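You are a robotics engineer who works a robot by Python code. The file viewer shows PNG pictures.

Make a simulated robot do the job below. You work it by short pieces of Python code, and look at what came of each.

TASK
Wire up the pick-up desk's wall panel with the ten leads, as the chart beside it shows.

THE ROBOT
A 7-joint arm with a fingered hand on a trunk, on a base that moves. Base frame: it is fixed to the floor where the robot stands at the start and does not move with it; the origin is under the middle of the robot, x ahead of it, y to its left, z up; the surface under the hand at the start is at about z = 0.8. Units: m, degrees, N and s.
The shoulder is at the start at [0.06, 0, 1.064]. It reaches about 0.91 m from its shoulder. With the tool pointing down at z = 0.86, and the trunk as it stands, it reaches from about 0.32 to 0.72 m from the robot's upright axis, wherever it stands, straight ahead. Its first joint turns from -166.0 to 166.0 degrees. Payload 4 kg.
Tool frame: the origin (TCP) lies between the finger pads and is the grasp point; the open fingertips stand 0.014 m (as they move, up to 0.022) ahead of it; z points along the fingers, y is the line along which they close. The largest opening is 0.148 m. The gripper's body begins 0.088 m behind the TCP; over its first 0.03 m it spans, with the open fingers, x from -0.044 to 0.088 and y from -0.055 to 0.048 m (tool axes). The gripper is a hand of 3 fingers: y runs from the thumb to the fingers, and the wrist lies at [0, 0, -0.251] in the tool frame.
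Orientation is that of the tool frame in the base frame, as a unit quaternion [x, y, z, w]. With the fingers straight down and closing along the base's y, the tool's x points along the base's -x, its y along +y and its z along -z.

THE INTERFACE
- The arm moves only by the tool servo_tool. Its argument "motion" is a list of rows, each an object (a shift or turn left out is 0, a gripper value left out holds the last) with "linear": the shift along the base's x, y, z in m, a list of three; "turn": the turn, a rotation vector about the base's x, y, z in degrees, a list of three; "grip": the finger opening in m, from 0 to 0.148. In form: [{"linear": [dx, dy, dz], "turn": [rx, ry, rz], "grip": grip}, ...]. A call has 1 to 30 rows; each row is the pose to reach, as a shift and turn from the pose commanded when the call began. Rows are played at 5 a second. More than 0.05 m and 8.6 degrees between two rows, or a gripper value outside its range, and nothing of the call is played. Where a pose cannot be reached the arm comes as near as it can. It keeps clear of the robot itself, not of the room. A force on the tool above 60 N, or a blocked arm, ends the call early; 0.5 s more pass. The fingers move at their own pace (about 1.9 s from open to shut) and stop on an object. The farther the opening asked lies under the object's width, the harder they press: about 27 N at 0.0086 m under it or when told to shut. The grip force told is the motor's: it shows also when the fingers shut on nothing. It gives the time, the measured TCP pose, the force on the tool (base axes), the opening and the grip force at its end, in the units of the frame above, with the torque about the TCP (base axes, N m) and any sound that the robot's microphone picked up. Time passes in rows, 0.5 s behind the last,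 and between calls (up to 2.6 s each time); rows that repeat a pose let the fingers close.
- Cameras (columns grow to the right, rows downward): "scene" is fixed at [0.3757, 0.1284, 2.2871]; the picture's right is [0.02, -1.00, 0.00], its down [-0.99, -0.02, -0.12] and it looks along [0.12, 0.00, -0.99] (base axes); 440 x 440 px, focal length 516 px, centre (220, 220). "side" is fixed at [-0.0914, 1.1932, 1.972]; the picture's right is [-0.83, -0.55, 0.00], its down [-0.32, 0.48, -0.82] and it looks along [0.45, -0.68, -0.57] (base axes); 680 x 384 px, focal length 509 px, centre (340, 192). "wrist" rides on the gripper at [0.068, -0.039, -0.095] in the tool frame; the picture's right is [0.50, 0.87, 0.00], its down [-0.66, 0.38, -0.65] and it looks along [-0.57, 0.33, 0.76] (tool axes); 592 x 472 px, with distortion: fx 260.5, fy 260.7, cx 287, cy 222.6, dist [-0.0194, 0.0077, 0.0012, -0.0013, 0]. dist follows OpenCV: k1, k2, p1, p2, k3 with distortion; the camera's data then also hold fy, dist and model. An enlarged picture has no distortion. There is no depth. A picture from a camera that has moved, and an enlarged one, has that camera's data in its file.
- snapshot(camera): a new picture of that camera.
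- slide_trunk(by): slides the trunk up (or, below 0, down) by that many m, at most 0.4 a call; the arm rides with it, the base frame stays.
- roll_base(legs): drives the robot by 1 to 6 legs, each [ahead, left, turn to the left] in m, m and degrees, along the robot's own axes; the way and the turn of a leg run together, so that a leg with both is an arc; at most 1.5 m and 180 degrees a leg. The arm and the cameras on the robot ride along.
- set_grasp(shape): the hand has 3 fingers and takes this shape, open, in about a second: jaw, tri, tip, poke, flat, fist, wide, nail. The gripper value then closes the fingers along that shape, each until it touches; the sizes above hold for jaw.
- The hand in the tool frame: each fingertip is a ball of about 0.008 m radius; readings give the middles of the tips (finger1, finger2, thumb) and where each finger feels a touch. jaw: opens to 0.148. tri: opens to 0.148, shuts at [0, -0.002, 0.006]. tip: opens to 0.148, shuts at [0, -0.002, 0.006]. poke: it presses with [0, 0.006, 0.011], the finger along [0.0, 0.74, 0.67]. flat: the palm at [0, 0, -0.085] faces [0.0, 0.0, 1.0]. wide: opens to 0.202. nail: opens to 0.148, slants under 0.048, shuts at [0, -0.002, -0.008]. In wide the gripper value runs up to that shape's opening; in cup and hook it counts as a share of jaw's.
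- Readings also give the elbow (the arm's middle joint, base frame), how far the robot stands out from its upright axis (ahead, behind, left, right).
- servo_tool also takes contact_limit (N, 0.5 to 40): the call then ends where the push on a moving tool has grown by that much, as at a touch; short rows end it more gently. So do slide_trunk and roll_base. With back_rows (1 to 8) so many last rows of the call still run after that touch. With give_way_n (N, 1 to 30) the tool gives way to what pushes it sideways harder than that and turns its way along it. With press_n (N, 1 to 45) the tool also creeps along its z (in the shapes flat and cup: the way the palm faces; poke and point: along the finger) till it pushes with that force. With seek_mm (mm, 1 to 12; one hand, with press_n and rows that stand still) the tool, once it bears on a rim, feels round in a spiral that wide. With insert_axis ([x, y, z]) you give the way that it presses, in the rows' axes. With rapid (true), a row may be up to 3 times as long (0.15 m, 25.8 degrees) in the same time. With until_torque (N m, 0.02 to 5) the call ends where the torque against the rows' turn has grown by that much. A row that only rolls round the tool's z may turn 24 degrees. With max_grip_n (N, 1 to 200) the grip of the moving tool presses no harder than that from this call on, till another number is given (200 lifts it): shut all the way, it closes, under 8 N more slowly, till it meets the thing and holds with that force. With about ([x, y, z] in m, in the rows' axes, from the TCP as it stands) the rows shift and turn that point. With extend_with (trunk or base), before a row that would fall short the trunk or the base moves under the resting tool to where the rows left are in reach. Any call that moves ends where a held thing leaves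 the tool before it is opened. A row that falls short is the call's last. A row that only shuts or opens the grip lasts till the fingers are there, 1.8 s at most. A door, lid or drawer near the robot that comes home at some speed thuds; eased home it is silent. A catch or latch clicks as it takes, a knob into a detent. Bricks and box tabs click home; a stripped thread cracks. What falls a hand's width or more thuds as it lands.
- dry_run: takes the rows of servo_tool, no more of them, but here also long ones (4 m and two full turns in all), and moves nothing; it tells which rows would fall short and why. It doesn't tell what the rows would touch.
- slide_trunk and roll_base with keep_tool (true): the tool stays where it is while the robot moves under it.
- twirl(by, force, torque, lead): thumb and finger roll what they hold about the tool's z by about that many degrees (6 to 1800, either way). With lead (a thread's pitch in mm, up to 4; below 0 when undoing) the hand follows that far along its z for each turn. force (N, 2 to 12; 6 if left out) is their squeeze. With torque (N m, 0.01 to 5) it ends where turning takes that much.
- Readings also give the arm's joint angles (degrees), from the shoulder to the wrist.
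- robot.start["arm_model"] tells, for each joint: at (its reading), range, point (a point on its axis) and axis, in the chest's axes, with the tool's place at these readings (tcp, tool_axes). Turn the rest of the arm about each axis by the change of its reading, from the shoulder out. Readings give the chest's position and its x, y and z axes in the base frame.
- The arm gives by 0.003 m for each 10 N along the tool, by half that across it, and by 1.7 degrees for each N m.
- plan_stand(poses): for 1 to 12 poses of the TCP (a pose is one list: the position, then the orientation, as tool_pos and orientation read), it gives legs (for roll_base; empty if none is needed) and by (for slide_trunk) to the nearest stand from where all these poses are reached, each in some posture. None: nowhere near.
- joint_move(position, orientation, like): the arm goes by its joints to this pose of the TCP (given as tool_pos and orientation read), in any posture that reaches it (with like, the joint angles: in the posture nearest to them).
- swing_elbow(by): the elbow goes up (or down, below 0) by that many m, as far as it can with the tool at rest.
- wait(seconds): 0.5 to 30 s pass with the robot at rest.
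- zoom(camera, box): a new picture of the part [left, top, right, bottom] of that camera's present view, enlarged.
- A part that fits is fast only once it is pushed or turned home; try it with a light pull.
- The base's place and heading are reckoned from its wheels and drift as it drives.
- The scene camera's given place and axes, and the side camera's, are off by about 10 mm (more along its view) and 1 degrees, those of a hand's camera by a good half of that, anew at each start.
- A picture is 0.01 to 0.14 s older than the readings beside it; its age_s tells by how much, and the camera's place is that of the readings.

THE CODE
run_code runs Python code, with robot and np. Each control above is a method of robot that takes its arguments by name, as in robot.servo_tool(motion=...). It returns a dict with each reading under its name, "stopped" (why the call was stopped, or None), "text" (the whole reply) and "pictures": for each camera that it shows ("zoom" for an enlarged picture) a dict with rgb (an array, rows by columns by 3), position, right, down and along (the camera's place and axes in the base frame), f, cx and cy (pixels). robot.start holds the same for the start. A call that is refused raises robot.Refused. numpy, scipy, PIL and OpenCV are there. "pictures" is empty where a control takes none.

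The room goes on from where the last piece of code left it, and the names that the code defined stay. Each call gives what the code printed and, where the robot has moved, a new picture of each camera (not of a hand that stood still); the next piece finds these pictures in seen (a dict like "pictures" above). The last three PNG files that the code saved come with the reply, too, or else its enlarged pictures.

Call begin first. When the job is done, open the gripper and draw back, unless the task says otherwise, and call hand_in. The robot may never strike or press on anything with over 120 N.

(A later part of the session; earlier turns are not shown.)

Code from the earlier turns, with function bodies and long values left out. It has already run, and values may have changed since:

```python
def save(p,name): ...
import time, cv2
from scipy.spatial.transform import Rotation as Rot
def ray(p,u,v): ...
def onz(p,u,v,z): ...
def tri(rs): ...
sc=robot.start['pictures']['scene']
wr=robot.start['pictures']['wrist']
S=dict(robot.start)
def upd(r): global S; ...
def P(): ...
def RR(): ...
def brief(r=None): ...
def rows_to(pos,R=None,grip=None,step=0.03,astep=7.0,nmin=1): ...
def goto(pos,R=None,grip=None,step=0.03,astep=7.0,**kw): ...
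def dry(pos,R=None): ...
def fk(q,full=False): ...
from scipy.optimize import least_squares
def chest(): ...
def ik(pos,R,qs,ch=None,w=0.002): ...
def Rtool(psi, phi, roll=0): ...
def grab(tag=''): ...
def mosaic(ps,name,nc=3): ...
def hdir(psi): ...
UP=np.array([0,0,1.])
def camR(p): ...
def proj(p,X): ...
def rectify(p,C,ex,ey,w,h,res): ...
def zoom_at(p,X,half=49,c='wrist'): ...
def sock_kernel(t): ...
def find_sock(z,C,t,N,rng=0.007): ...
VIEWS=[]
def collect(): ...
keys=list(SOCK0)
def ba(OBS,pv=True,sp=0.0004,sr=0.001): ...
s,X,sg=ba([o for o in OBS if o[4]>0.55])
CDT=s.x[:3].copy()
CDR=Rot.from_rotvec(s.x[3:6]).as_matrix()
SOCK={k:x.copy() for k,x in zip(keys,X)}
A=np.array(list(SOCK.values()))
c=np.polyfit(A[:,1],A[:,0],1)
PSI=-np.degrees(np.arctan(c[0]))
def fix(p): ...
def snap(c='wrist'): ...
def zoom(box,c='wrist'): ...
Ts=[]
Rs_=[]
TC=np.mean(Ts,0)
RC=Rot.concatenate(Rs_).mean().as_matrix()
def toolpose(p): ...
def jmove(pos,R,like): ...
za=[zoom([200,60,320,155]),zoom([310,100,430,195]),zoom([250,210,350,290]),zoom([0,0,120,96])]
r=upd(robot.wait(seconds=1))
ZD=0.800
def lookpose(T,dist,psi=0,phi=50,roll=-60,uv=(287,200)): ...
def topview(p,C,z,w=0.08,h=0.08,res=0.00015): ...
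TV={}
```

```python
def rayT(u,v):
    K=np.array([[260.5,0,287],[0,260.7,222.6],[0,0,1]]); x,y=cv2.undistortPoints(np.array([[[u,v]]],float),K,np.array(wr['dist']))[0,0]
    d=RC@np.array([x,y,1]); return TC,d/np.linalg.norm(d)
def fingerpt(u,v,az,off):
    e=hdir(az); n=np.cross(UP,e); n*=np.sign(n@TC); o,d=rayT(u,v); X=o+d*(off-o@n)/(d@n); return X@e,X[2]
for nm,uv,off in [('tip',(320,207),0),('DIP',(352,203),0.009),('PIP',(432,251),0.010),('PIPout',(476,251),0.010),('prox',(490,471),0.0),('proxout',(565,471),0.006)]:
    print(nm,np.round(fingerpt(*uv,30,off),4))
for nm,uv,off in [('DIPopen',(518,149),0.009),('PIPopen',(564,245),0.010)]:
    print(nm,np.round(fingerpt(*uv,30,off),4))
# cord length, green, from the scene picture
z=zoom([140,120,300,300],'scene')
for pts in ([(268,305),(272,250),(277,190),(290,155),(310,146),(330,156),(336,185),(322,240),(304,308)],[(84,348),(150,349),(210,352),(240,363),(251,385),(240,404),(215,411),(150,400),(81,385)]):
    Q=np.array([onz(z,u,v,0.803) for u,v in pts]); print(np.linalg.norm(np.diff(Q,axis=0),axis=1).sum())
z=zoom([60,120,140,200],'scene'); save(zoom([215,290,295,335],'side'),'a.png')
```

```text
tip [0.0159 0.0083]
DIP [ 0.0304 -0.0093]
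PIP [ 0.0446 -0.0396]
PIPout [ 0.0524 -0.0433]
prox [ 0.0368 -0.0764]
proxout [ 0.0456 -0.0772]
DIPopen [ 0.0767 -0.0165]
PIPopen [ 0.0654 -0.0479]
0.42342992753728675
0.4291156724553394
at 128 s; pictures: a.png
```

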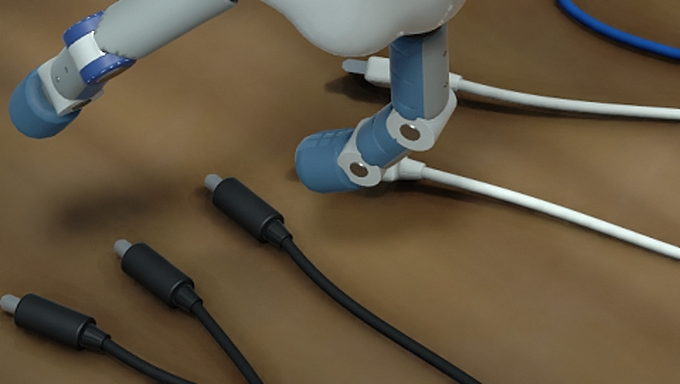

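```python
DIM={'dc':dict(L=0.026,W=0.012,H=0.012,nl=0.0095,nw=0.0055,nh=0.0055,rnd=1),
     'aud':dict(L=0.026,W=0.012,H=0.012,nl=0.014,nw=0.0035,nh=0.0035,rnd=1),
     'rj':dict(L=0.026,W=0.016,H=0.012,nl=0.013,nw=0.0117,nh=0.008,rnd=0),
     'usb':dict(L=0.026,W=0.016,H=0.009,nl=0.012,nw=0.012,nh=0.0045,rnd=0)}
def ring(x,w,h,rnd,cr=0.0):
    if rnd:
        a=np.arange(32)*np.pi/16; return np.c_[np.full(32,x),w/2*np.cos(a),h/2*np.sin(a)]
    o=[]
    for k,(sy,sz) in enumerate([(1,1),(-1,1),(-1,-1),(1,-1)]):
        for a in (k*np.pi/2+np.linspace(0,np.pi/2,4)):
            o.append([x,sy*(w/2-cr)+cr*np.cos(a),sz*(h/2-cr)+cr*np.sin(a)])
    return np.array(o)
def prims(D):
    L,W,H,nl,nw,nh,rnd=[D[k] for k in ('L','W','H','nl','nw','nh','rnd')]
    e=0.0006 if rnd else 0.0015
    body=np.vstack([ring(x,W-2*s,H-2*s,rnd,max(e-s,1e-5)) for x,s in [(-L,e),(-L+0.3*e,0.3*e),(-L+e,0),(-e,0),(-0.3*e,0.3*e),(0,e)]])
    ch=D.get('ch',0.0012); cl=D.get('cl',0.002)
    nose=np.vstack([ring(0,nw,nh,rnd,1e-4),ring(nl-cl,nw,nh,rnd,1e-4),ring(nl,nw-2*ch,nh-2*ch,rnd,1e-4)])
    boot=np.vstack([ring(-L,0.0072,0.0072,1),ring(-L-0.008,0.0052,0.0052,1)])
    return [body,nose,boot]
def contour(p,t,R,D,sp=4.0):
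    pr=prims(D); uv=[proj(p,q@R.T+t) for q in pr]
    hs=[cv2.convexHull(u[:,:2].astype(np.float32),returnPoints=False)[:,0] for u in uv]
    polys=[u[h,:2].astype(np.float32) for u,h in zip(uv,hs)]
    cl=R.T@(np.array(p['position'])-t); out=[]
    for k in range(3):
        h=hs[k]; c=polys[k].mean(0); carry=0
        for a,b in zip(h,np.roll(h,-1)):
            A,B=uv[k][a,:2],uv[k][b,:2]; l=np.linalg.norm(B-A)
            if l<1e-6: continue
            n=np.array([B[1]-A[1],A[0]-B[0]])/l; n*=np.sign(n@((A+B)/2-c))
            s=carry
            while s<l:
                f=s/l; s+=sp; X=A+(B-A)*f; Q=pr[k][a]*(1-f)+pr[k][b]*f
                if k==0:
                    if any(cv2.pointPolygonTest(polys[j],(float(X[0]),float(X[1])),True)>-1.5 and front for j,front in [(1,cl[0]>0),(2,cl[0]<-D['L'])]): continue
                else:
                    front=cl[0]>0 if k==1 else cl[0]<-D['L']
                    if not front and cv2.pointPolygonTest(polys[0],(float(X[0]),float(X[1])),True)>-2: continue
                    if k==2 and Q[0]<-D['L']-0.0075: continue
                out.append((k,a,b,f,n[0],n[1]))
            carry=s-l
    return np.array(out)
def cpts(cs,D):
    pr=prims(D); off=np.cumsum([0]+[len(q) for q in pr])[:3]; al=np.vstack(pr); k=cs[:,0].astype(int)
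    return al[off[k]+cs[:,1].astype(int)]*(1-cs[:,3:4])+al[off[k]+cs[:,2].astype(int)]*cs[:,3:4]
def feat(p):
    if 'ft' not in p:
        g=np.log(cv2.GaussianBlur(np.asarray(p['rgb']).astype(np.float32),(0,0),0.8)+12); m=g.mean(2,keepdims=True)
        p['ft']=(m*0.5+(g-m)*2.0).astype(np.float32)
    return p['ft']
def edgesearch(p,uv,n,rng):
    s=np.arange(-rng-2,rng+2.01,0.5)
    mx=(uv[:,0:1]+n[:,0:1]*s).astype(np.float32); my=(uv[:,1:2]+n[:,1:2]*s).astype(np.float32)
    pr=0
    for o in (-1.5,0,1.5): pr=pr+cv2.remap(feat(p),(mx-o*n[:,1:2]).astype(np.float32),(my+o*n[:,0:1]).astype(np.float32),cv2.INTER_LINEAR,borderMode=cv2.BORDER_REPLICATE)/3
    g=np.linalg.norm(pr[:,4:]-pr[:,:-4],axis=2); ss=s[2:-2]
    gw=np.sqrt(g)*np.exp(-0.5*(ss/rng)**2)
    j=np.argmax(gw,1); j=np.clip(j,1,len(ss)-2); i=np.arange(len(j))
    a,b,c=g[i,j-1],g[i,j],g[i,j+1]; de=np.clip(0.5*(a-c)/np.minimum(a-2*b+c,-1e-6),-1,1)
    H,W=p['rgb'].shape[:2]; ok=(uv[:,0]>3)&(uv[:,0]<W-4)&(uv[:,1]>3)&(uv[:,1]<H-4)
    if p.get('mask') is not None: ok&=p['mask'][np.clip(uv[:,1].astype(int),0,H-1),np.clip(uv[:,0].astype(int),0,W-1)]==0
    return ss[j]+de*0.5,np.clip(b/0.12,0,1)*ok,g[:,len(ss)//2]*ok,ok
def fitplug(ps,t,R,D,free=(),prior=None,sched=(14,10,8,6,4,3,2.5,2),desk=False):
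    D=dict(D); t=np.array(t,float); R=np.array(R,float)
    for rng in sched:
        data=[]
        for p in ps:
            cs=contour(p,t,R,D)
            if len(cs)==0: continue
            uv=proj(p,cpts(cs,D)@R.T+t)[:,:2]; n=cs[:,4:6]; s,w,g0,ok=edgesearch(p,uv,n,rng)
            data.append((p,cs,uv+n*s[:,None],n,w,g0,ok,s))
        cen=np.array([-0.008,0,0])
        def un(x):
            Rn=R@Rot.from_rotvec(x[3:6]*20).as_matrix(); tn=t+R@cen-Rn@cen+x[:3]; Dn=dict(D)
            for i,k in enumerate(free):
                Dn[k]=D[k]+x[6+i]
            if D['rnd']: Dn['H']=Dn['W']; Dn['nh']=Dn['nw']
            return tn,Rn,Dn
        def f(x):
            tn,Rn,Dn=un(x); res=[]
            for p,cs,tg,n,w,*_ in data:
                e=((proj(p,cpts(cs,Dn)@Rn.T+tn)[:,:2]-tg)*n).sum(1); c=max(rng/3,0.7)
                res.append(w*np.sign(e)*np.sqrt(c*c*np.log1p((e/c)**2)))
            res.append(x/0.003)
            if desk:
                B=prims(Dn)[0]@Rn.T+tn; res.append([(B[:,2].min()-ZD)/0.00015,Rn[2,0]/0.01])
            if prior: res.append(prior(tn,Rn))
            return np.concatenate(res)
        s=least_squares(f,np.zeros(6+len(free)),x_scale=1e-3,diff_step=None,max_nfev=12)
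        t,R,D=un(s.x)
    sco=np.concatenate([(d[4]*(abs(d[7])<1.0))[d[6]] for d in data]).mean()
    return t,R,D,float(sco)
def boost(im,g=0.65): return (255*(np.asarray(im)/255.)**g).astype(np.uint8)
def overlay(p,t,R,D,im=None,col=(255,0,255)):
    im=boost(p['rgb']) if im is None else im
    cs=contour(p,t,R,D)
    if len(cs):
        for u,v,_ in proj(p,cpts(cs,D)@R.T+t):
            if p.get('mask') is None or not(0<=v<im.shape[0] and 0<=u<im.shape[1]) or not p['mask'][int(v),int(u)]: cv2.circle(im,(int(round(u)),int(round(v))),0,col,-1)
    return im
def frameR(d,roll=0,up=UP):
    x=np.array(d,float); x/=np.linalg.norm(x); y=np.cross(up,x); y/=np.linalg.norm(y)
    return np.c_[x,y,np.cross(x,y)]@Rot.from_rotvec([np.radians(roll),0,0]).as_matrix()
def deskinit(p,uvf,uvr,roll=0,z=0.806):
    a=onz(p,*uvf,z); b=onz(p,*uvr,z); R=frameR(a-b,roll); return (a+b)/2+R[:,0]*0.013,R
def ang(R):
    x=R[:,0]; R0_=frameR(x); M=R0_.T@R
    return np.round([np.degrees(np.arctan2(x[1],x[0])),np.degrees(np.arcsin(x[2])),np.degrees(np.arctan2(M[2,1],M[1,1]))],1)
ims=[]
for nm,ty,uf,ur,roll,ex,fr in [('green','aud',(212,268),(217,149),0,[za[2]],('L','W','nl','nw')),('yellow','rj',(205,257),(208,138),90,[za[1]],('L','W','H','nl','nw','nh')),('black','dc',(394,190),(350,300),0,[],('L','W','nl','nw'))]:
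    z=TV[nm][2]; t,R=deskinit(z,uf,ur,roll,0.807)
    t,R,D,sco=fitplug([z]+ex,t,R,DIM[ty],desk=True); t,R,D,sco=fitplug([z]+ex,t,R,D,free=fr,desk=True,sched=(6,4,3,2,2))
    print(nm,t,ang(R),{k:round(float(v)*1000,2) for k,v in D.items()},sco)
    ims+=[overlay(p,t,R,D) for p in [z]+ex]
mosaic(ims,'a.png',3)
```

```text
green [0.4538 0.0744 0.8074] [175.3   1.7 -34.1] {'L': 26.06, 'W': 11.61, 'H': 11.61, 'nl': 13.36, 'nw': 2.02, 'nh': 2.02, 'rnd': 1000.0} 0.7783973813056946
yellow [0.5586 0.1468 0.8096] [177.6   1.   94.6] {'L': 25.2, 'W': 17.31, 'H': 10.34, 'nl': 12.87, 'nw': 15.43, 'nh': 6.45, 'rnd': 0.0} 0.8002266883850098
black [0.7398 0.4791 0.8058] [-9.2 -0.  42.7] {'L': 25.6, 'W': 11.55, 'H': 11.55, 'nl': 9.23, 'nw': 5.53, 'nh': 5.53, 'rnd': 1000.0} 0.9596773982048035
at 128 s; pictures: a.png
```

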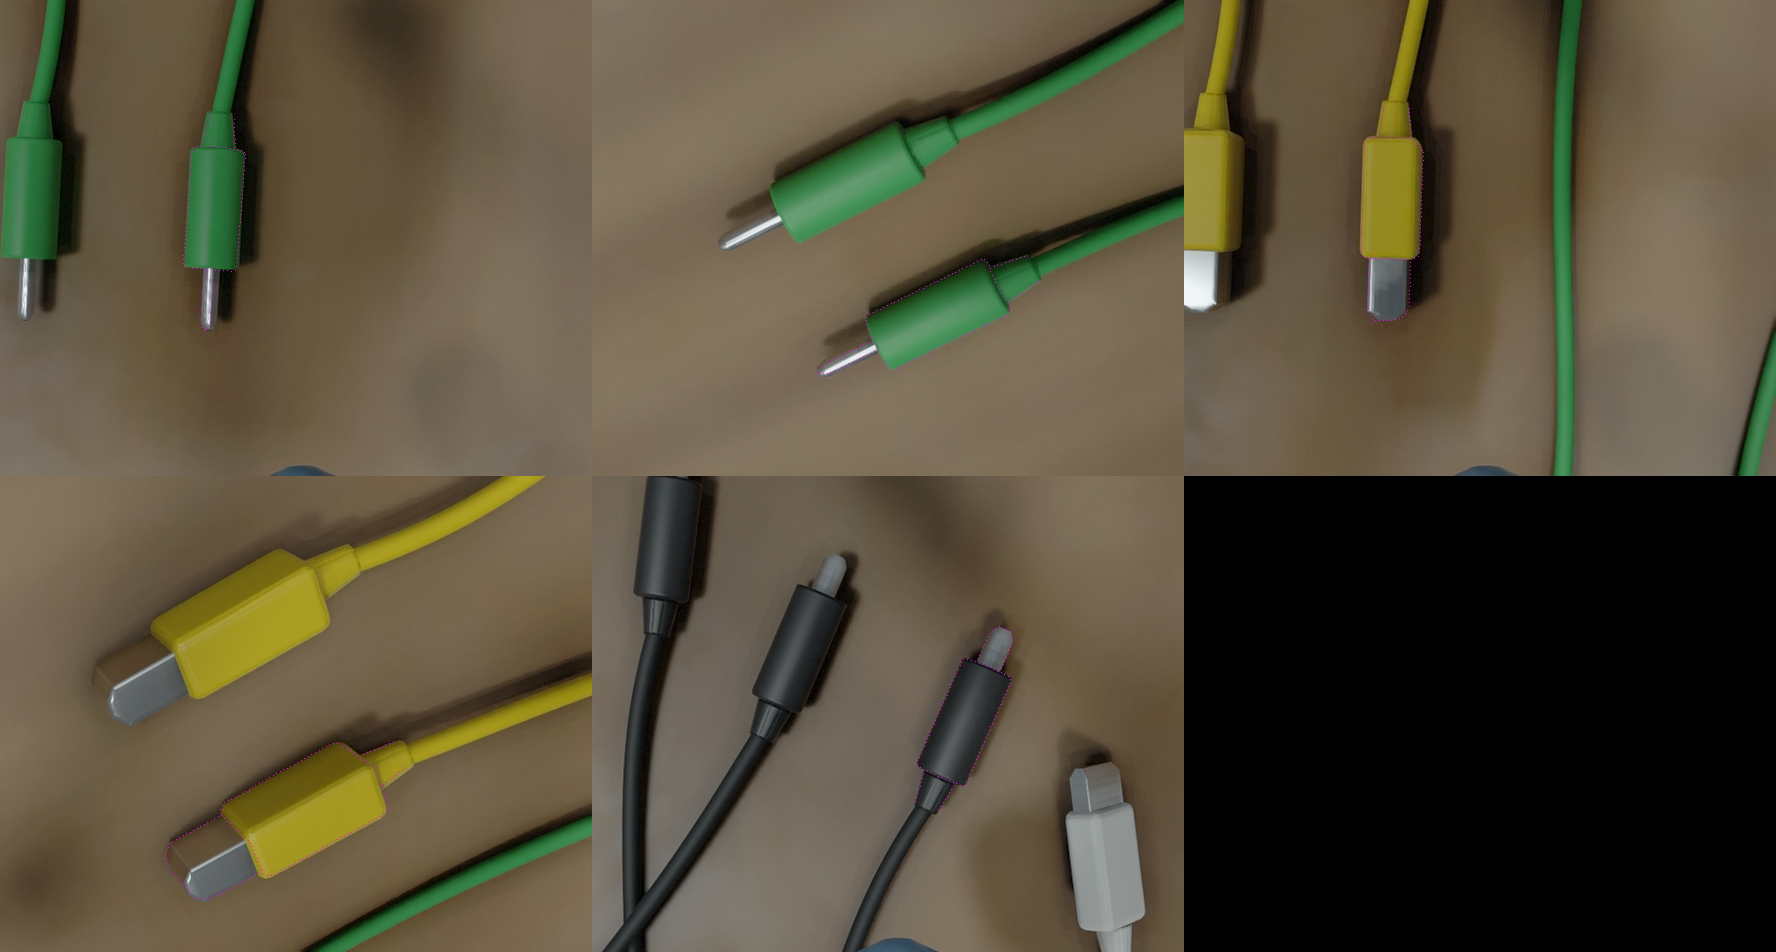

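```python
for k in ('dc','aud'): DIM[k].update(L=0.0256,W=0.0116,H=0.0116)
DIM['dc'].update(nl=0.0093); DIM['aud'].update(nl=0.0135)
tb,Rb=t.copy(),R.copy()
def grasp_pose(t,R,phi,xs=-0.021,r=0.016,zc=0.808,roll=-120):
    psi=ang(R)[0]; H=Rtool(psi,phi,0); M=t+R[:,0]*xs; M[2]=zc
    return M-H.apply([0,0.5*r,0.006]),Rtool(psi,phi,roll)
gp,gR=grasp_pose(tb,Rb,33)
q,e,a=ik(gp,gR,S['joint angles']); print(q,e)
goto(gp+[0,0,0.06],gR,grip=0.023); brief()
goto(gp+[0,0,0.02],gR); brief()
p=grab(); z=zoom_at(p,tb-Rb[:,0]*0.01,half=100)
t,R,D,sco=fitplug([z],tb,Rb,DIM['dc'],desk=True); print(t,ang(R),sco)
zs_=zoom([215,290,295,335],'side')
mosaic([overlay(z,t,R,D),zs_],'a.png',2)
```

```text
[-69.5529  77.1332 -53.9583  82.7119  -4.1113   0.9709 134.3029] 4.4615157524940505e-06
t 129.6 pos [0.7172, 0.4828, 0.8767] F [0.4, -0.8, 0.3] T [0.0, 0.01, 0.0] gap 0.021 gf 0.2 stop None J [-69.2, 67.6, -52.4, 85.9, -14.7, 3.0, 136.6]
t 130.3 pos [0.7183, 0.483, 0.8382] F [0.2, -0.8, -0.5] T [0.0, 0.01, 0.01] gap 0.0229 gf 0.0 stop None J [-69.2, 73.8, -53.3, 83.6, -11.4, 2.0, 138.7]
[0.7387 0.4799 0.8058] [ -9.4  -0.2 -61. ] 0.5016136765480042
at 131 s; pictures: scene, wrist, side, a.png
```

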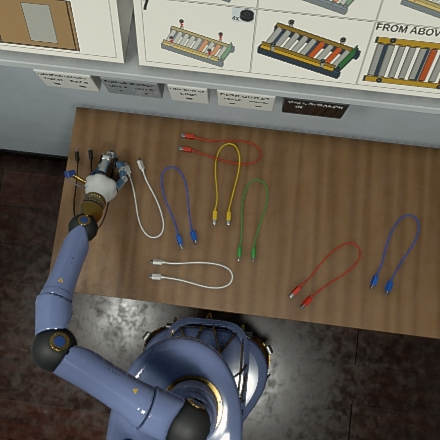

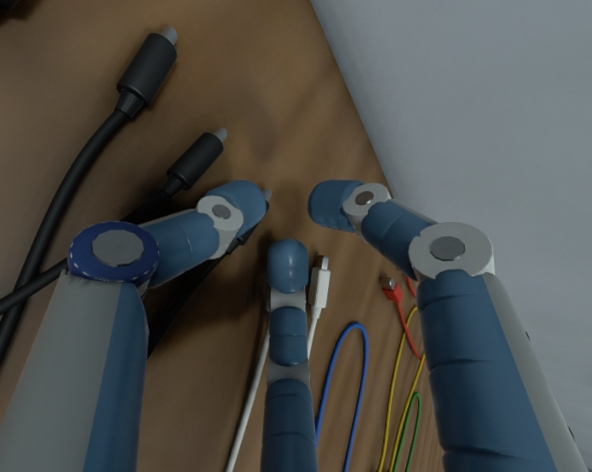

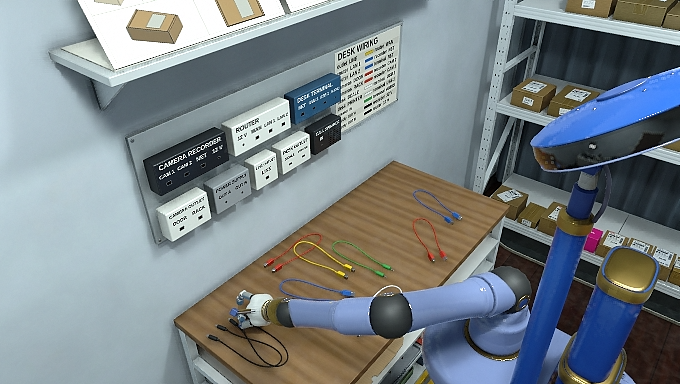

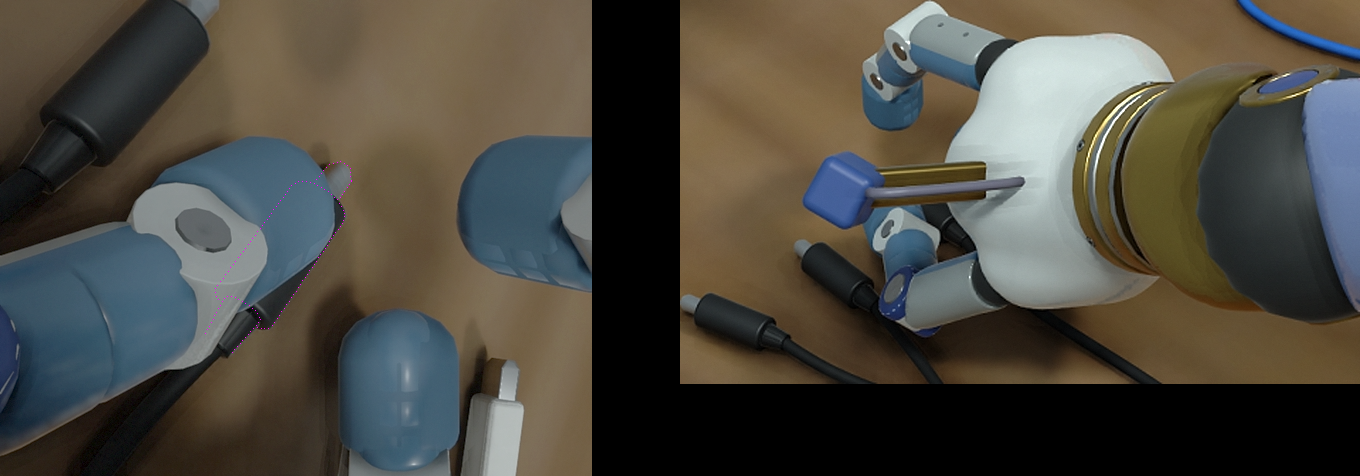

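```python
def tips(): return np.array(S['fingertips'])
def show():
    T=tips(); print('t',S['time'],'pos',S['tool_pos'],'F',S.get('mean force',S['contact_force']),'T',S['torque'],'gap',S['finger_gap'],'gf',S['gripper_force'],'r',(np.hypot(T[:,0],T[:,1])*1000).round(1),'z',(T[:,2]*1000).round(1),'touch',S.get('touch'))
    if S.get('stopped'): print('  stopped:',S['stopped'][:90])
    for l in S['text'].split('\n'):
        if any(w in l.lower() for w in ('sound','heard','click','thud','short','seek','sank','sunk')): print('  !',l)
gp,gR=grasp_pose(tb+[-0.0005,0.0004,0],Rb,33)
goto(gp+[0,0,0.008],gR,step=0.005,contact_limit=3); show()
goto(gp+[0,0,-0.003],gR,step=0.002,contact_limit=2); show()
z1=zoom([207,160,367,288])
r=upd(robot.servo_tool(motion=[{'grip':0.017}]*3)); show()
r=upd(robot.servo_tool(motion=[{'grip':0.0}]*6,max_grip_n=12)); show()
z2=zoom([207,160,367,288]); zs_=zoom([215,290,295,335],'side')
mosaic([boost(z1['rgb']),boost(z2['rgb']),zs_],'a.png',3)
```

```text
t 131.8 pos [0.7192, 0.4817, 0.8256] F [0.5, 0.1, 1.2] T [-0.03, -0.01, 0.02] gap 0.0229 gf 0.0 r [19.3 20.3 20.6] z [6.1 6.1 6.7] touch None
STOPPED stopped in row 5: the force on the tool changed by as much as was asked; the commanded pose now lies on the row's line, as far along as the tool got
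t 133.4 pos [0.7171, 0.4833, 0.8207] F [-0.8, -1.0, 1.6] T [0.0, 0.0, 0.05] gap 0.023 gf 0.0 r [19.3 20.3 18.5] z [6.1 6.1 5.8] touch [None, None, [-0.005, -0.0199, 0.0148]]
  stopped: stopped in row 5: the force on the tool changed by as much as was asked; the commanded pos
t 134.7 pos [0.7177, 0.4836, 0.8208] F [-0.06, -0.37, 1.26] T [0.02, 0.03, -0.01] gap 0.0147 gf 0.7 r [12.4 12.6 14. ] z [5.3 4.3 5.6] touch [None, [-0.0104, 0.0003, 0.0059], None]
t 136.2 pos [0.7175, 0.4837, 0.8212] F [-0.34, 0.08, 0.84] T [-0.02, 0.02, -0.03] gap 0.0083 gf 5.6 r [ 7.1  9.1 10.4] z [3.9 4.2 4.9] touch [None, [-0.0061, 0.0015, 0.0083], [-0.0015, -0.0067, 0.0068]]
at 136 s; pictures: scene, wrist, side
```

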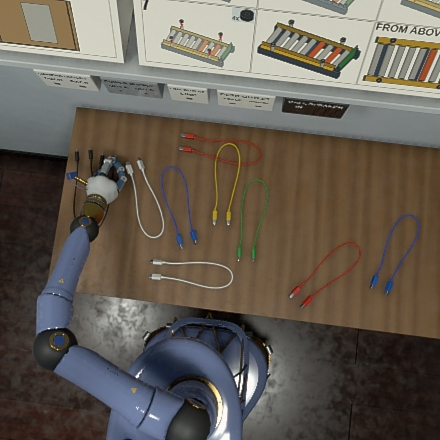

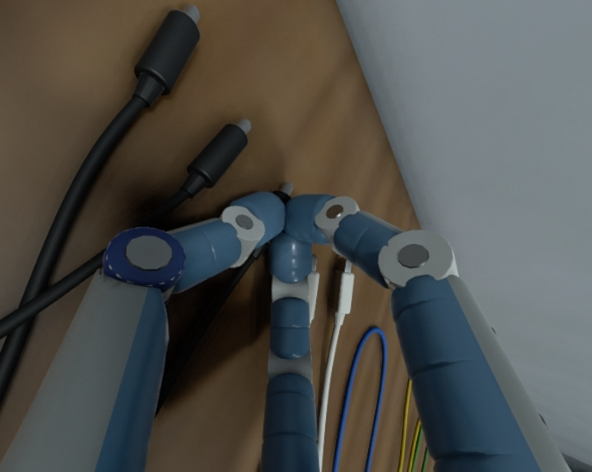

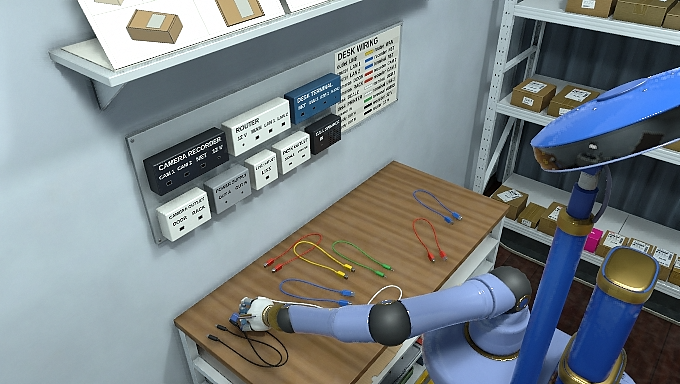

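```python
mosaic([boost(z1['rgb']),boost(z2['rgb']),zs_,zoom([70,140,144,214],'scene')],'b.png',2); print(S['text']); print(gp)
```

```text
time: 136.2
tool_pos: [0.7175, 0.4837, 0.8212]
orientation: [0.864, 0.155, 0.451, 0.162]
contact_force: [-1.3, -1.5, 0.8]
mean force: [-0.34, 0.08, 0.84]
torque: [-0.02, 0.02, -0.03]
finger_gap: 0.0083
gripper_force: 5.6
shape: jaw
fingertips: [[0.0063, 0.0032, 0.0039], [-0.0069, 0.0059, 0.0042], [-0.0003, -0.0104, 0.0049]]
touch: [-, [-0.0061, 0.0015, 0.0083], [-0.0015, -0.0067, 0.0068]]
joint angles: [-69.7, 76.9, -54.1, 82.7, -9.5, 1.5, 139.8]
elbow: [0.229, 0.5236, 1.1196]
joints allow a turn about the tool's z of: [120.0, -360.0]
trunk travel left (down, up): [-0.5, 0.09]
robot x, y, heading: [0.0049, 0.238, -5.2]
stands out: [0.712, 0.295, 0.409, 0.306]
chest position: [-0.0007, 0.2396, 1.0647]
chest axes: [[0.9959, -0.0904, 0.0001], [0.0904, 0.9959, -0.0001], [-0.0001, 0.0001, 1.0]]
[0.7179 0.4829 0.818 ]
at 136 s; pictures: b.png
```

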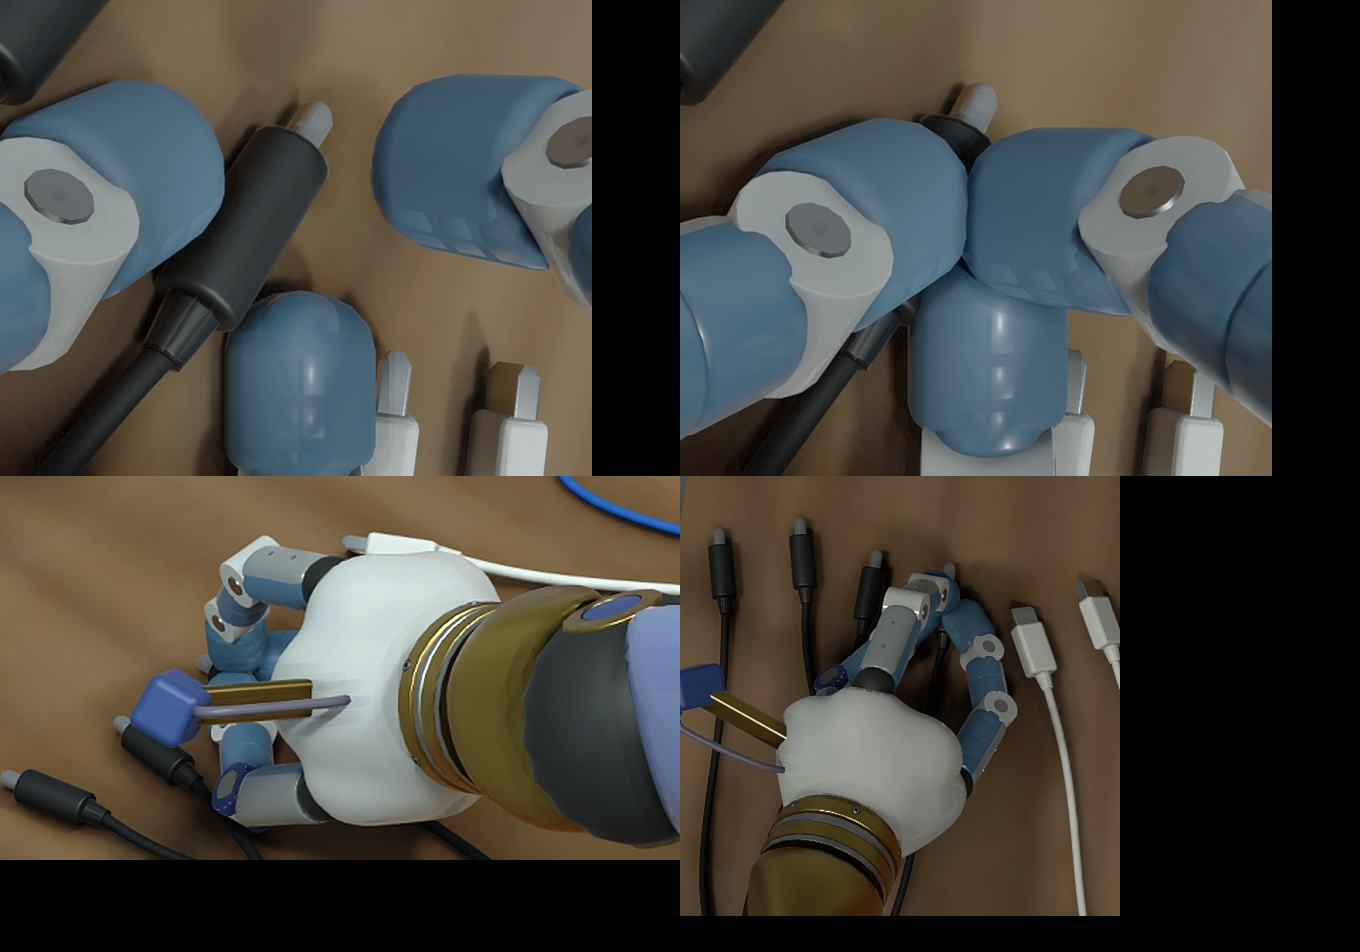

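```python
r=upd(robot.wait(seconds=1)); show()
goto(P()+[0,0,0.012],step=0.004); r=upd(robot.wait(seconds=1)); show()
z2=zoom([207,160,367,288]); zs_=zoom([215,290,295,335],'side')
mosaic([boost(z2['rgb']),zs_],'a.png',2)
```

```text
t 137.2 pos [0.7174, 0.4838, 0.8212] F [-0.69, -0.15, 1.44] T [0.0, -0.01, -0.03] gap 0.0073 gf 7.4 r [6.  9.1 8.6] z [3.  4.2 5.6] touch None
STOPPED stopped in row 4: the held thing left the tool; the commanded pose is now the measured one
t 139.3 pos [0.7185, 0.4827, 0.8254] F [0.08, 0.1, -0.07] T [0.0, 0.0, 0.03] gap 0.0 gf 12.4 r [5.8 7.6 7.1] z [5.8 6.1 5.9] touch None
at 139 s; pictures: scene, wrist, side, a.png
```

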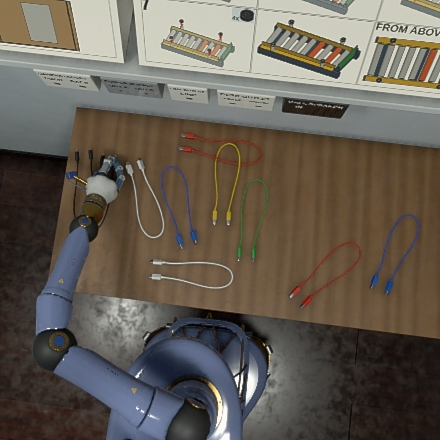

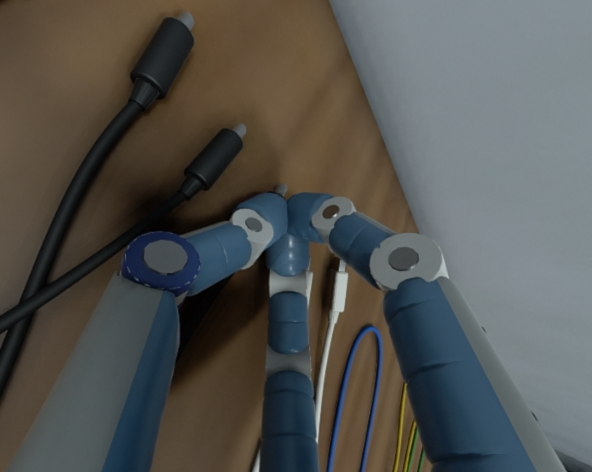

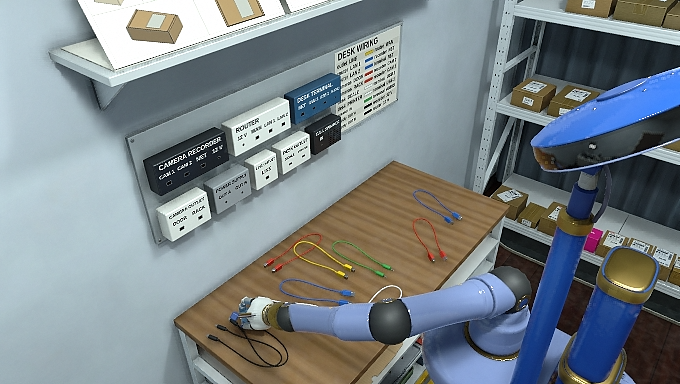

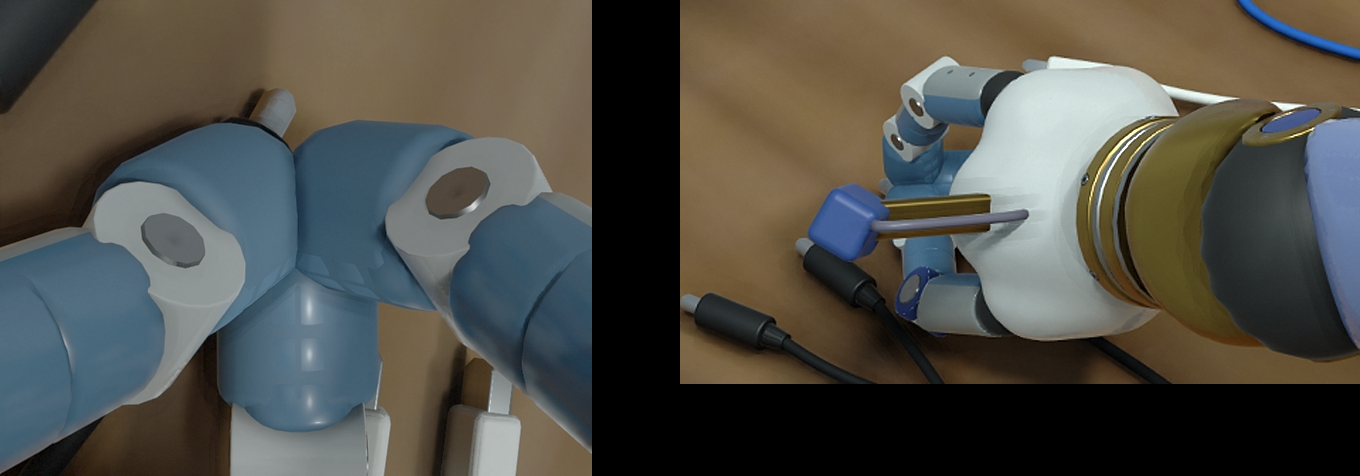

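```python
def grip(g,n=3,**kw):
    return upd(robot.servo_tool(motion=[{'grip':float(g)}]*n,**kw))
goto(P()+[0,0,0.01]); grip(0.024,4,max_grip_n=200)
goto(gp+[0,0,0.005],gR,step=0.004); show()
p=grab(); z=zoom([207,160,367,288]); t,R,D,sco=fitplug([z],tb,Rb,DIM['dc'],desk=True); print(t,ang(R),sco)
ims=[overlay(z,t,R,D)]
for dz in (0.002,0.0,-0.002):
    goto(gp+[0,0,dz],gR,step=0.002); upd(robot.wait(seconds=0.6)); show()
for g in (0.02,0.016,0.012):
    grip(g,4); show(); ims.append(boost(zoom([207,160,367,288])['rgb']))
mosaic(ims,'a.png',2)
```

```text
t 142.6 pos [0.7182, 0.4834, 0.8236] F [-0.2, -0.2, 0.3] T [0.03, 0.01, 0.02] gap 0.0228 gf 0.1 r [19.9 19.9 20.2] z [5.6 5.5 5.6] touch None
[0.7406 0.4817 0.8062] [-3.8  0.6 32.2] 0.6432853937149048
t 144.4 pos [0.7178, 0.4839, 0.821] F [0.12, 0.38, 1.31] T [-0.02, 0.01, -0.02] gap 0.0234 gf 0.1 r [19.9 19.9 18.7] z [5.6 5.5 6.8] touch [None, [-0.0253, 0.0089, 0.0106], [-0.0043, -0.0205, 0.0149]]
t 145.7 pos [0.7157, 0.4814, 0.8201] F [-0.01, 2.15, 7.37] T [0.1, -0.06, 0.03] gap 0.0225 gf 0.1 r [19.9 19.7 19.7] z [5.6 6.  6. ] touch [None, [-0.0238, 0.0089, 0.0116], [-0.0054, -0.0196, 0.0146]]
t 147.4 pos [0.7181, 0.4831, 0.8189] F [-4.09, -0.2, 14.46] T [0.05, 0.05, 0.05] gap 0.0218 gf 0.1 r [19.9 19.  18.3] z [5.6 6.1 4.7] touch [None, [-0.024, 0.0106, 0.0109], [-0.0054, -0.0187, 0.015]]
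t 148.4 pos [0.718, 0.4843, 0.8187] F [-3.25, 0.69, 13.69] T [0.1, -0.04, 0.04] gap 0.0195 gf 0.0 r [18.2 18.4 17.4] z [5.3 6.  5.1] touch [None, [-0.0216, 0.0081, 0.0101], [-0.005, -0.018, 0.0139]]
t 149.9 pos [0.7187, 0.4824, 0.8155] F [-1.2, 1.39, 7.7] T [0.02, 0.02, 0.03] gap 0.0136 gf 1.8 r [10.6 12.  10.8] z [4.1 4.5 4.7] touch [None, [-0.0077, 0.0036, 0.0061], [-0.0037, -0.0088, 0.0069]]
t 151.3 pos [0.7188, 0.4826, 0.8153] F [-1.17, 1.09, 6.36] T [0.03, 0.0, -0.01] gap 0.0128 gf 3.0 r [ 6.  12.1 10.8] z [3.  3.8 4.7] touch [None, [-0.0068, 0.0042, 0.0044], [-0.004, -0.0082, 0.008]]
at 151 s; pictures: scene, wrist, side, a.png
```

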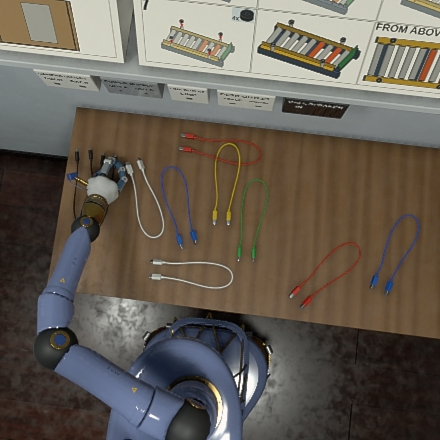

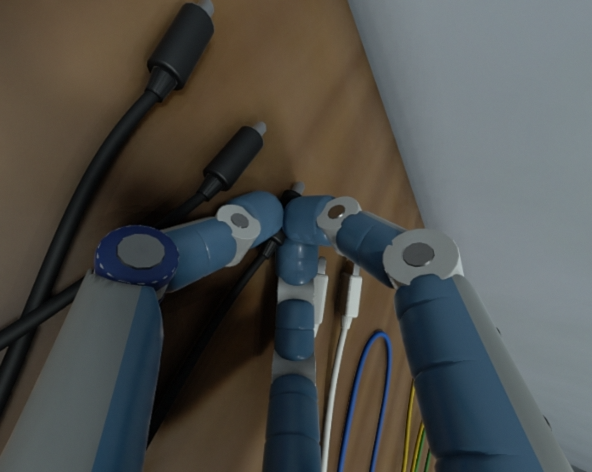

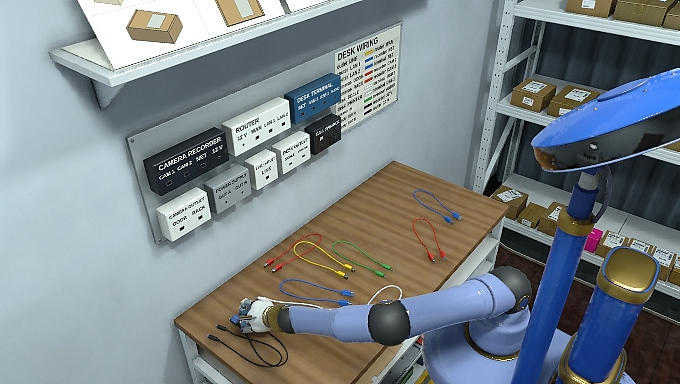

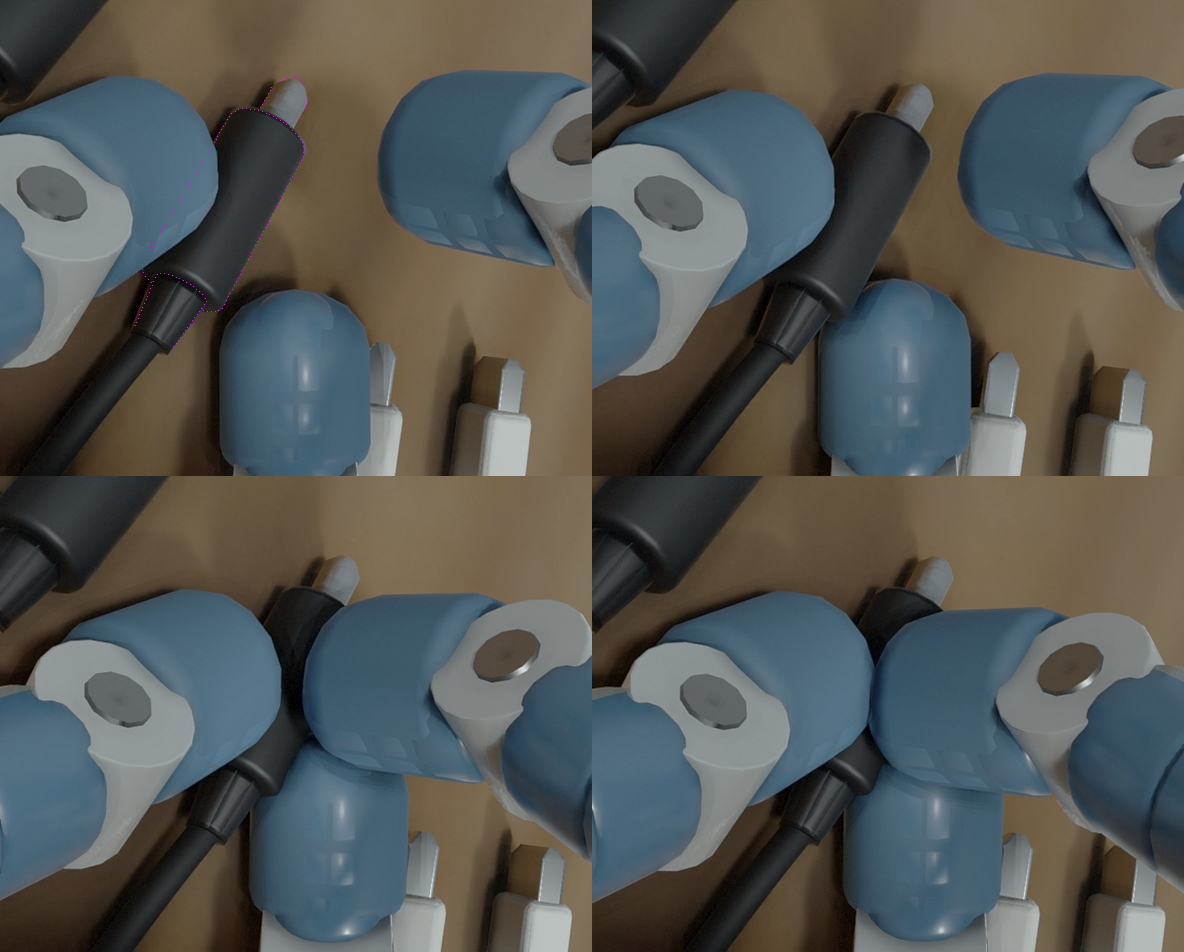

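```python
ims=[boost(zoom([70,140,144,214],'scene')['rgb'])]
grip(0.0,5,max_grip_n=10); show(); ims.append(boost(zoom([237,170,337,250])['rgb']))
goto(P()+[0,0,0.02],step=0.004); r=upd(robot.wait(seconds=1)); show()
ims.append(boost(zoom([237,170,337,250])['rgb'])); ims.append(zoom([205,275,285,320],'side'))
mosaic(ims,'a.png',2)
```

```text
t 152.4 pos [0.7189, 0.4826, 0.815] F [-1.4, 1.43, 6.26] T [0.01, -0.05, -0.01] gap 0.0122 gf 9.8 r [ 5.7 11.2 10.8] z [2.3 4.1 4.7] touch [None, [-0.0061, 0.0039, 0.0055], [-0.0029, -0.0067, 0.0061]]
t 155.1 pos [0.7191, 0.4818, 0.8329] F [0.01, -0.1, -0.38] T [0.03, -0.01, -0.02] gap 0.0121 gf 4.9 r [ 7.4 12.  11.9] z [2.7 3.3 4.1] touch [None, [-0.0069, 0.0017, 0.0056], [-0.004, -0.0085, 0.006]]
at 155 s; pictures: scene, wrist, side, a.png
```

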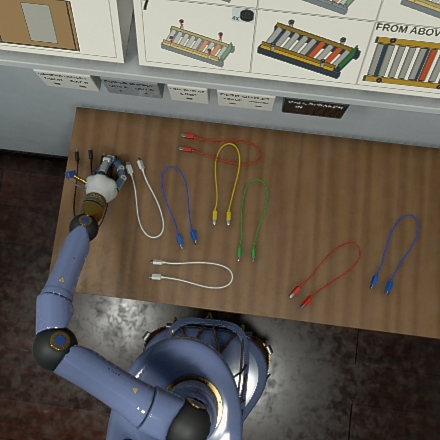

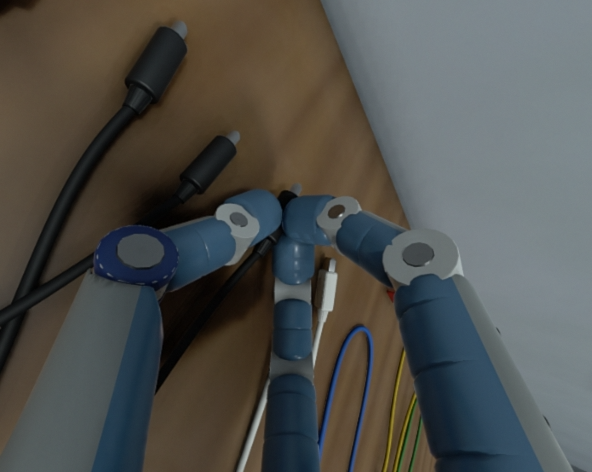

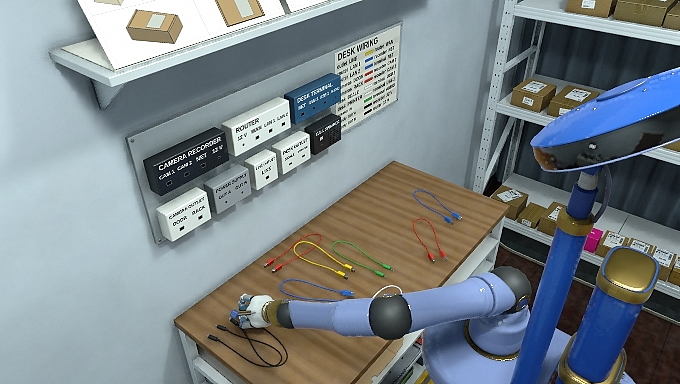

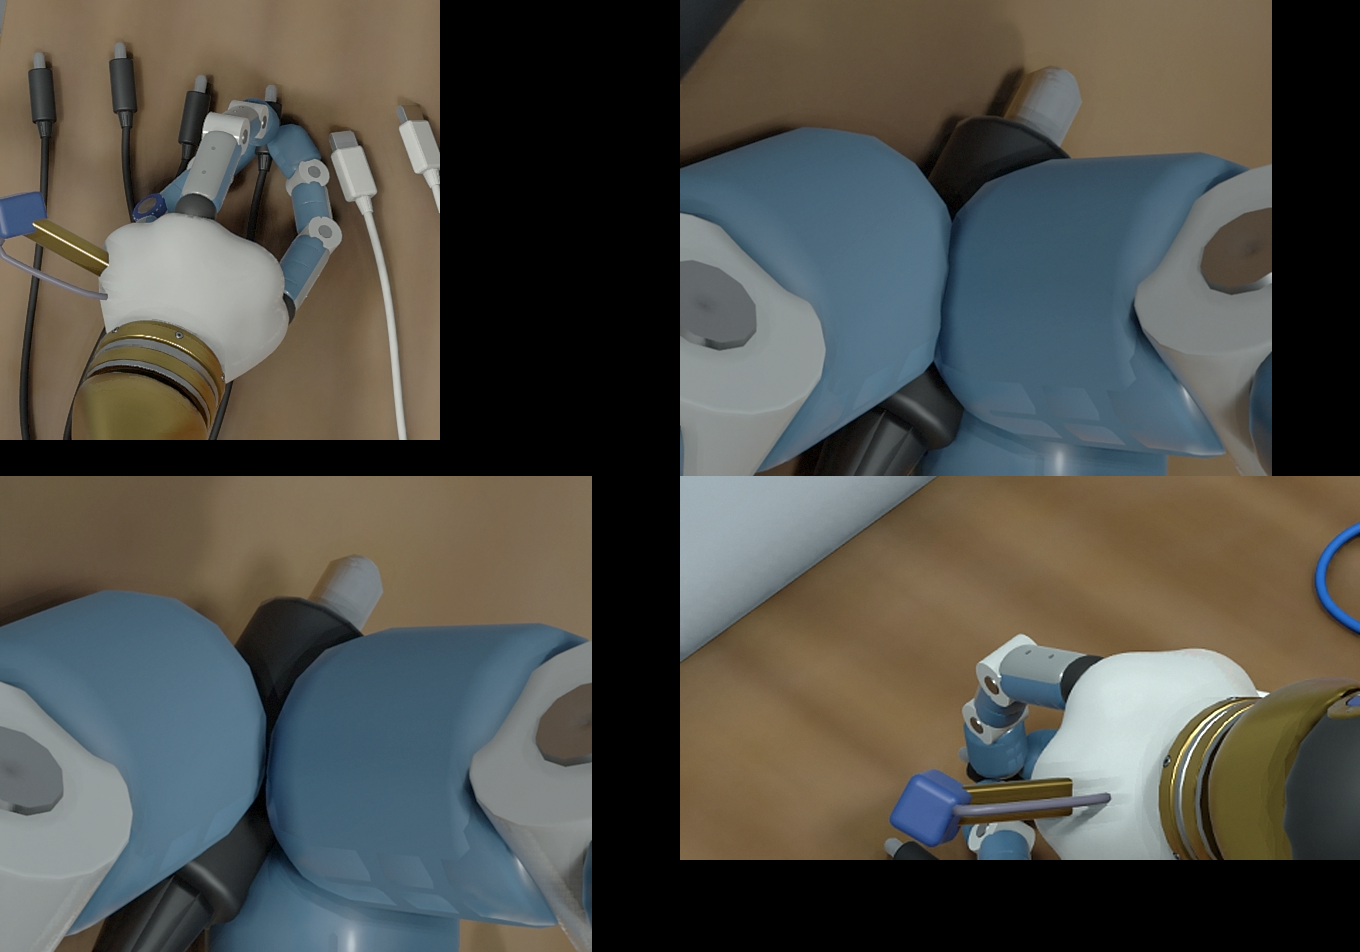

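```python
def fmask(p,dil=4):
    im=cv2.GaussianBlur(np.asarray(p['rgb']).astype(np.uint8),(0,0),1.2); h=cv2.cvtColor(im,cv2.COLOR_RGB2HSV)
    m=((h[...,0]>=97)&(h[...,0]<=106)&(h[...,1]>75)&(h[...,1]<190)&(h[...,2]>18)).astype(np.uint8)
    m=cv2.morphologyEx(m,cv2.MORPH_OPEN,np.ones((7,7),np.uint8)); m=cv2.morphologyEx(m,cv2.MORPH_CLOSE,np.ones((9,9),np.uint8))
    return cv2.dilate(m,np.ones((2*dil+1,)*2,np.uint8))
def toolcam(p):
    q=dict(p); q.pop('ft',None); q['position']=TC; q['right'],q['down'],q['along']=RC[:,0],RC[:,1],RC[:,2]; return q
HB=[237,170,337,262]
def handfit(ty,t0,R0_,box=None,sched=(20,14,10,8,6,4,3,2),prior=None):
    z=toolcam(zoom(box or HB)); z['mask']=fmask(z)
    t,R,D,sco=fitplug([z],t0,R0_,DIM[ty],sched=sched,prior=prior)
    im=boost(z['rgb']); 
    cs,_=cv2.findContours(z['mask'],cv2.RETR_LIST,cv2.CHAIN_APPROX_NONE); cv2.drawContours(im,cs,-1,(0,90,90),1)
    return t,R,sco,overlay(z,t,R,D,im),z
def toH(roll): return Rot.from_rotvec([0,0,np.radians(roll)]).as_matrix()
def hinfo(t,R,roll=-120):
    M=toH(roll); th=M@t; Rh=M@R; d=Rh[:,0]
    # level frame: forward=z, left=-x, up=-y
    Lm=np.array([[0,0,1],[-1,0,0],[0,-1,0.]]); return 'front(fwd,left,up) %s yaw,tilt,roll %s'%((Lm@th*1000).round(2),ang(Lm@Rh))
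Rt=gR.as_matrix(); th=Rt.T@(t-np.array([0.7189,0.4826,0.815])); Rh=Rt.T@R
th,Rh,sco,im1,_=handfit('dc',th,Rh); print(hinfo(th,Rh),sco)
grip(0.0,5,max_grip_n=200); show(); upd(robot.wait(seconds=1)); show()
th,Rh,sco,im2,_=handfit('dc',th,Rh); print(hinfo(th,Rh),sco)
mosaic([im1,im2],'a.png',2)
```

```text
front(fwd,left,up) [26.21 -0.52  1.37] yaw,tilt,roll [ 1.7 31.  21.2] 0.6748934984207153
t 156.3 pos [0.7191, 0.4818, 0.8329] F [0.27, -0.22, -0.38] T [0.02, -0.02, 0.02] gap 0.0 gf 9.2 r [6.6 8.6 9.2] z [5.8 7.1 6.8] touch None
  stopped: stopped in row 5: the held thing left the tool; the commanded pose is now the measured one
t 157.3 pos [0.7191, 0.4818, 0.8329] F [0.06, 0.09, -0.04] T [-0.01, -0.01, -0.02] gap 0.0 gf 26.7 r [6.1 5.6 6.2] z [4.6 5.3 4.2] touch None
front(fwd,left,up) [16.59 -0.8  -0.74] yaw,tilt,roll [-19.7   8.1  30.5] 0.055301740765571594
at 157 s; pictures: scene, wrist, side, a.png
```

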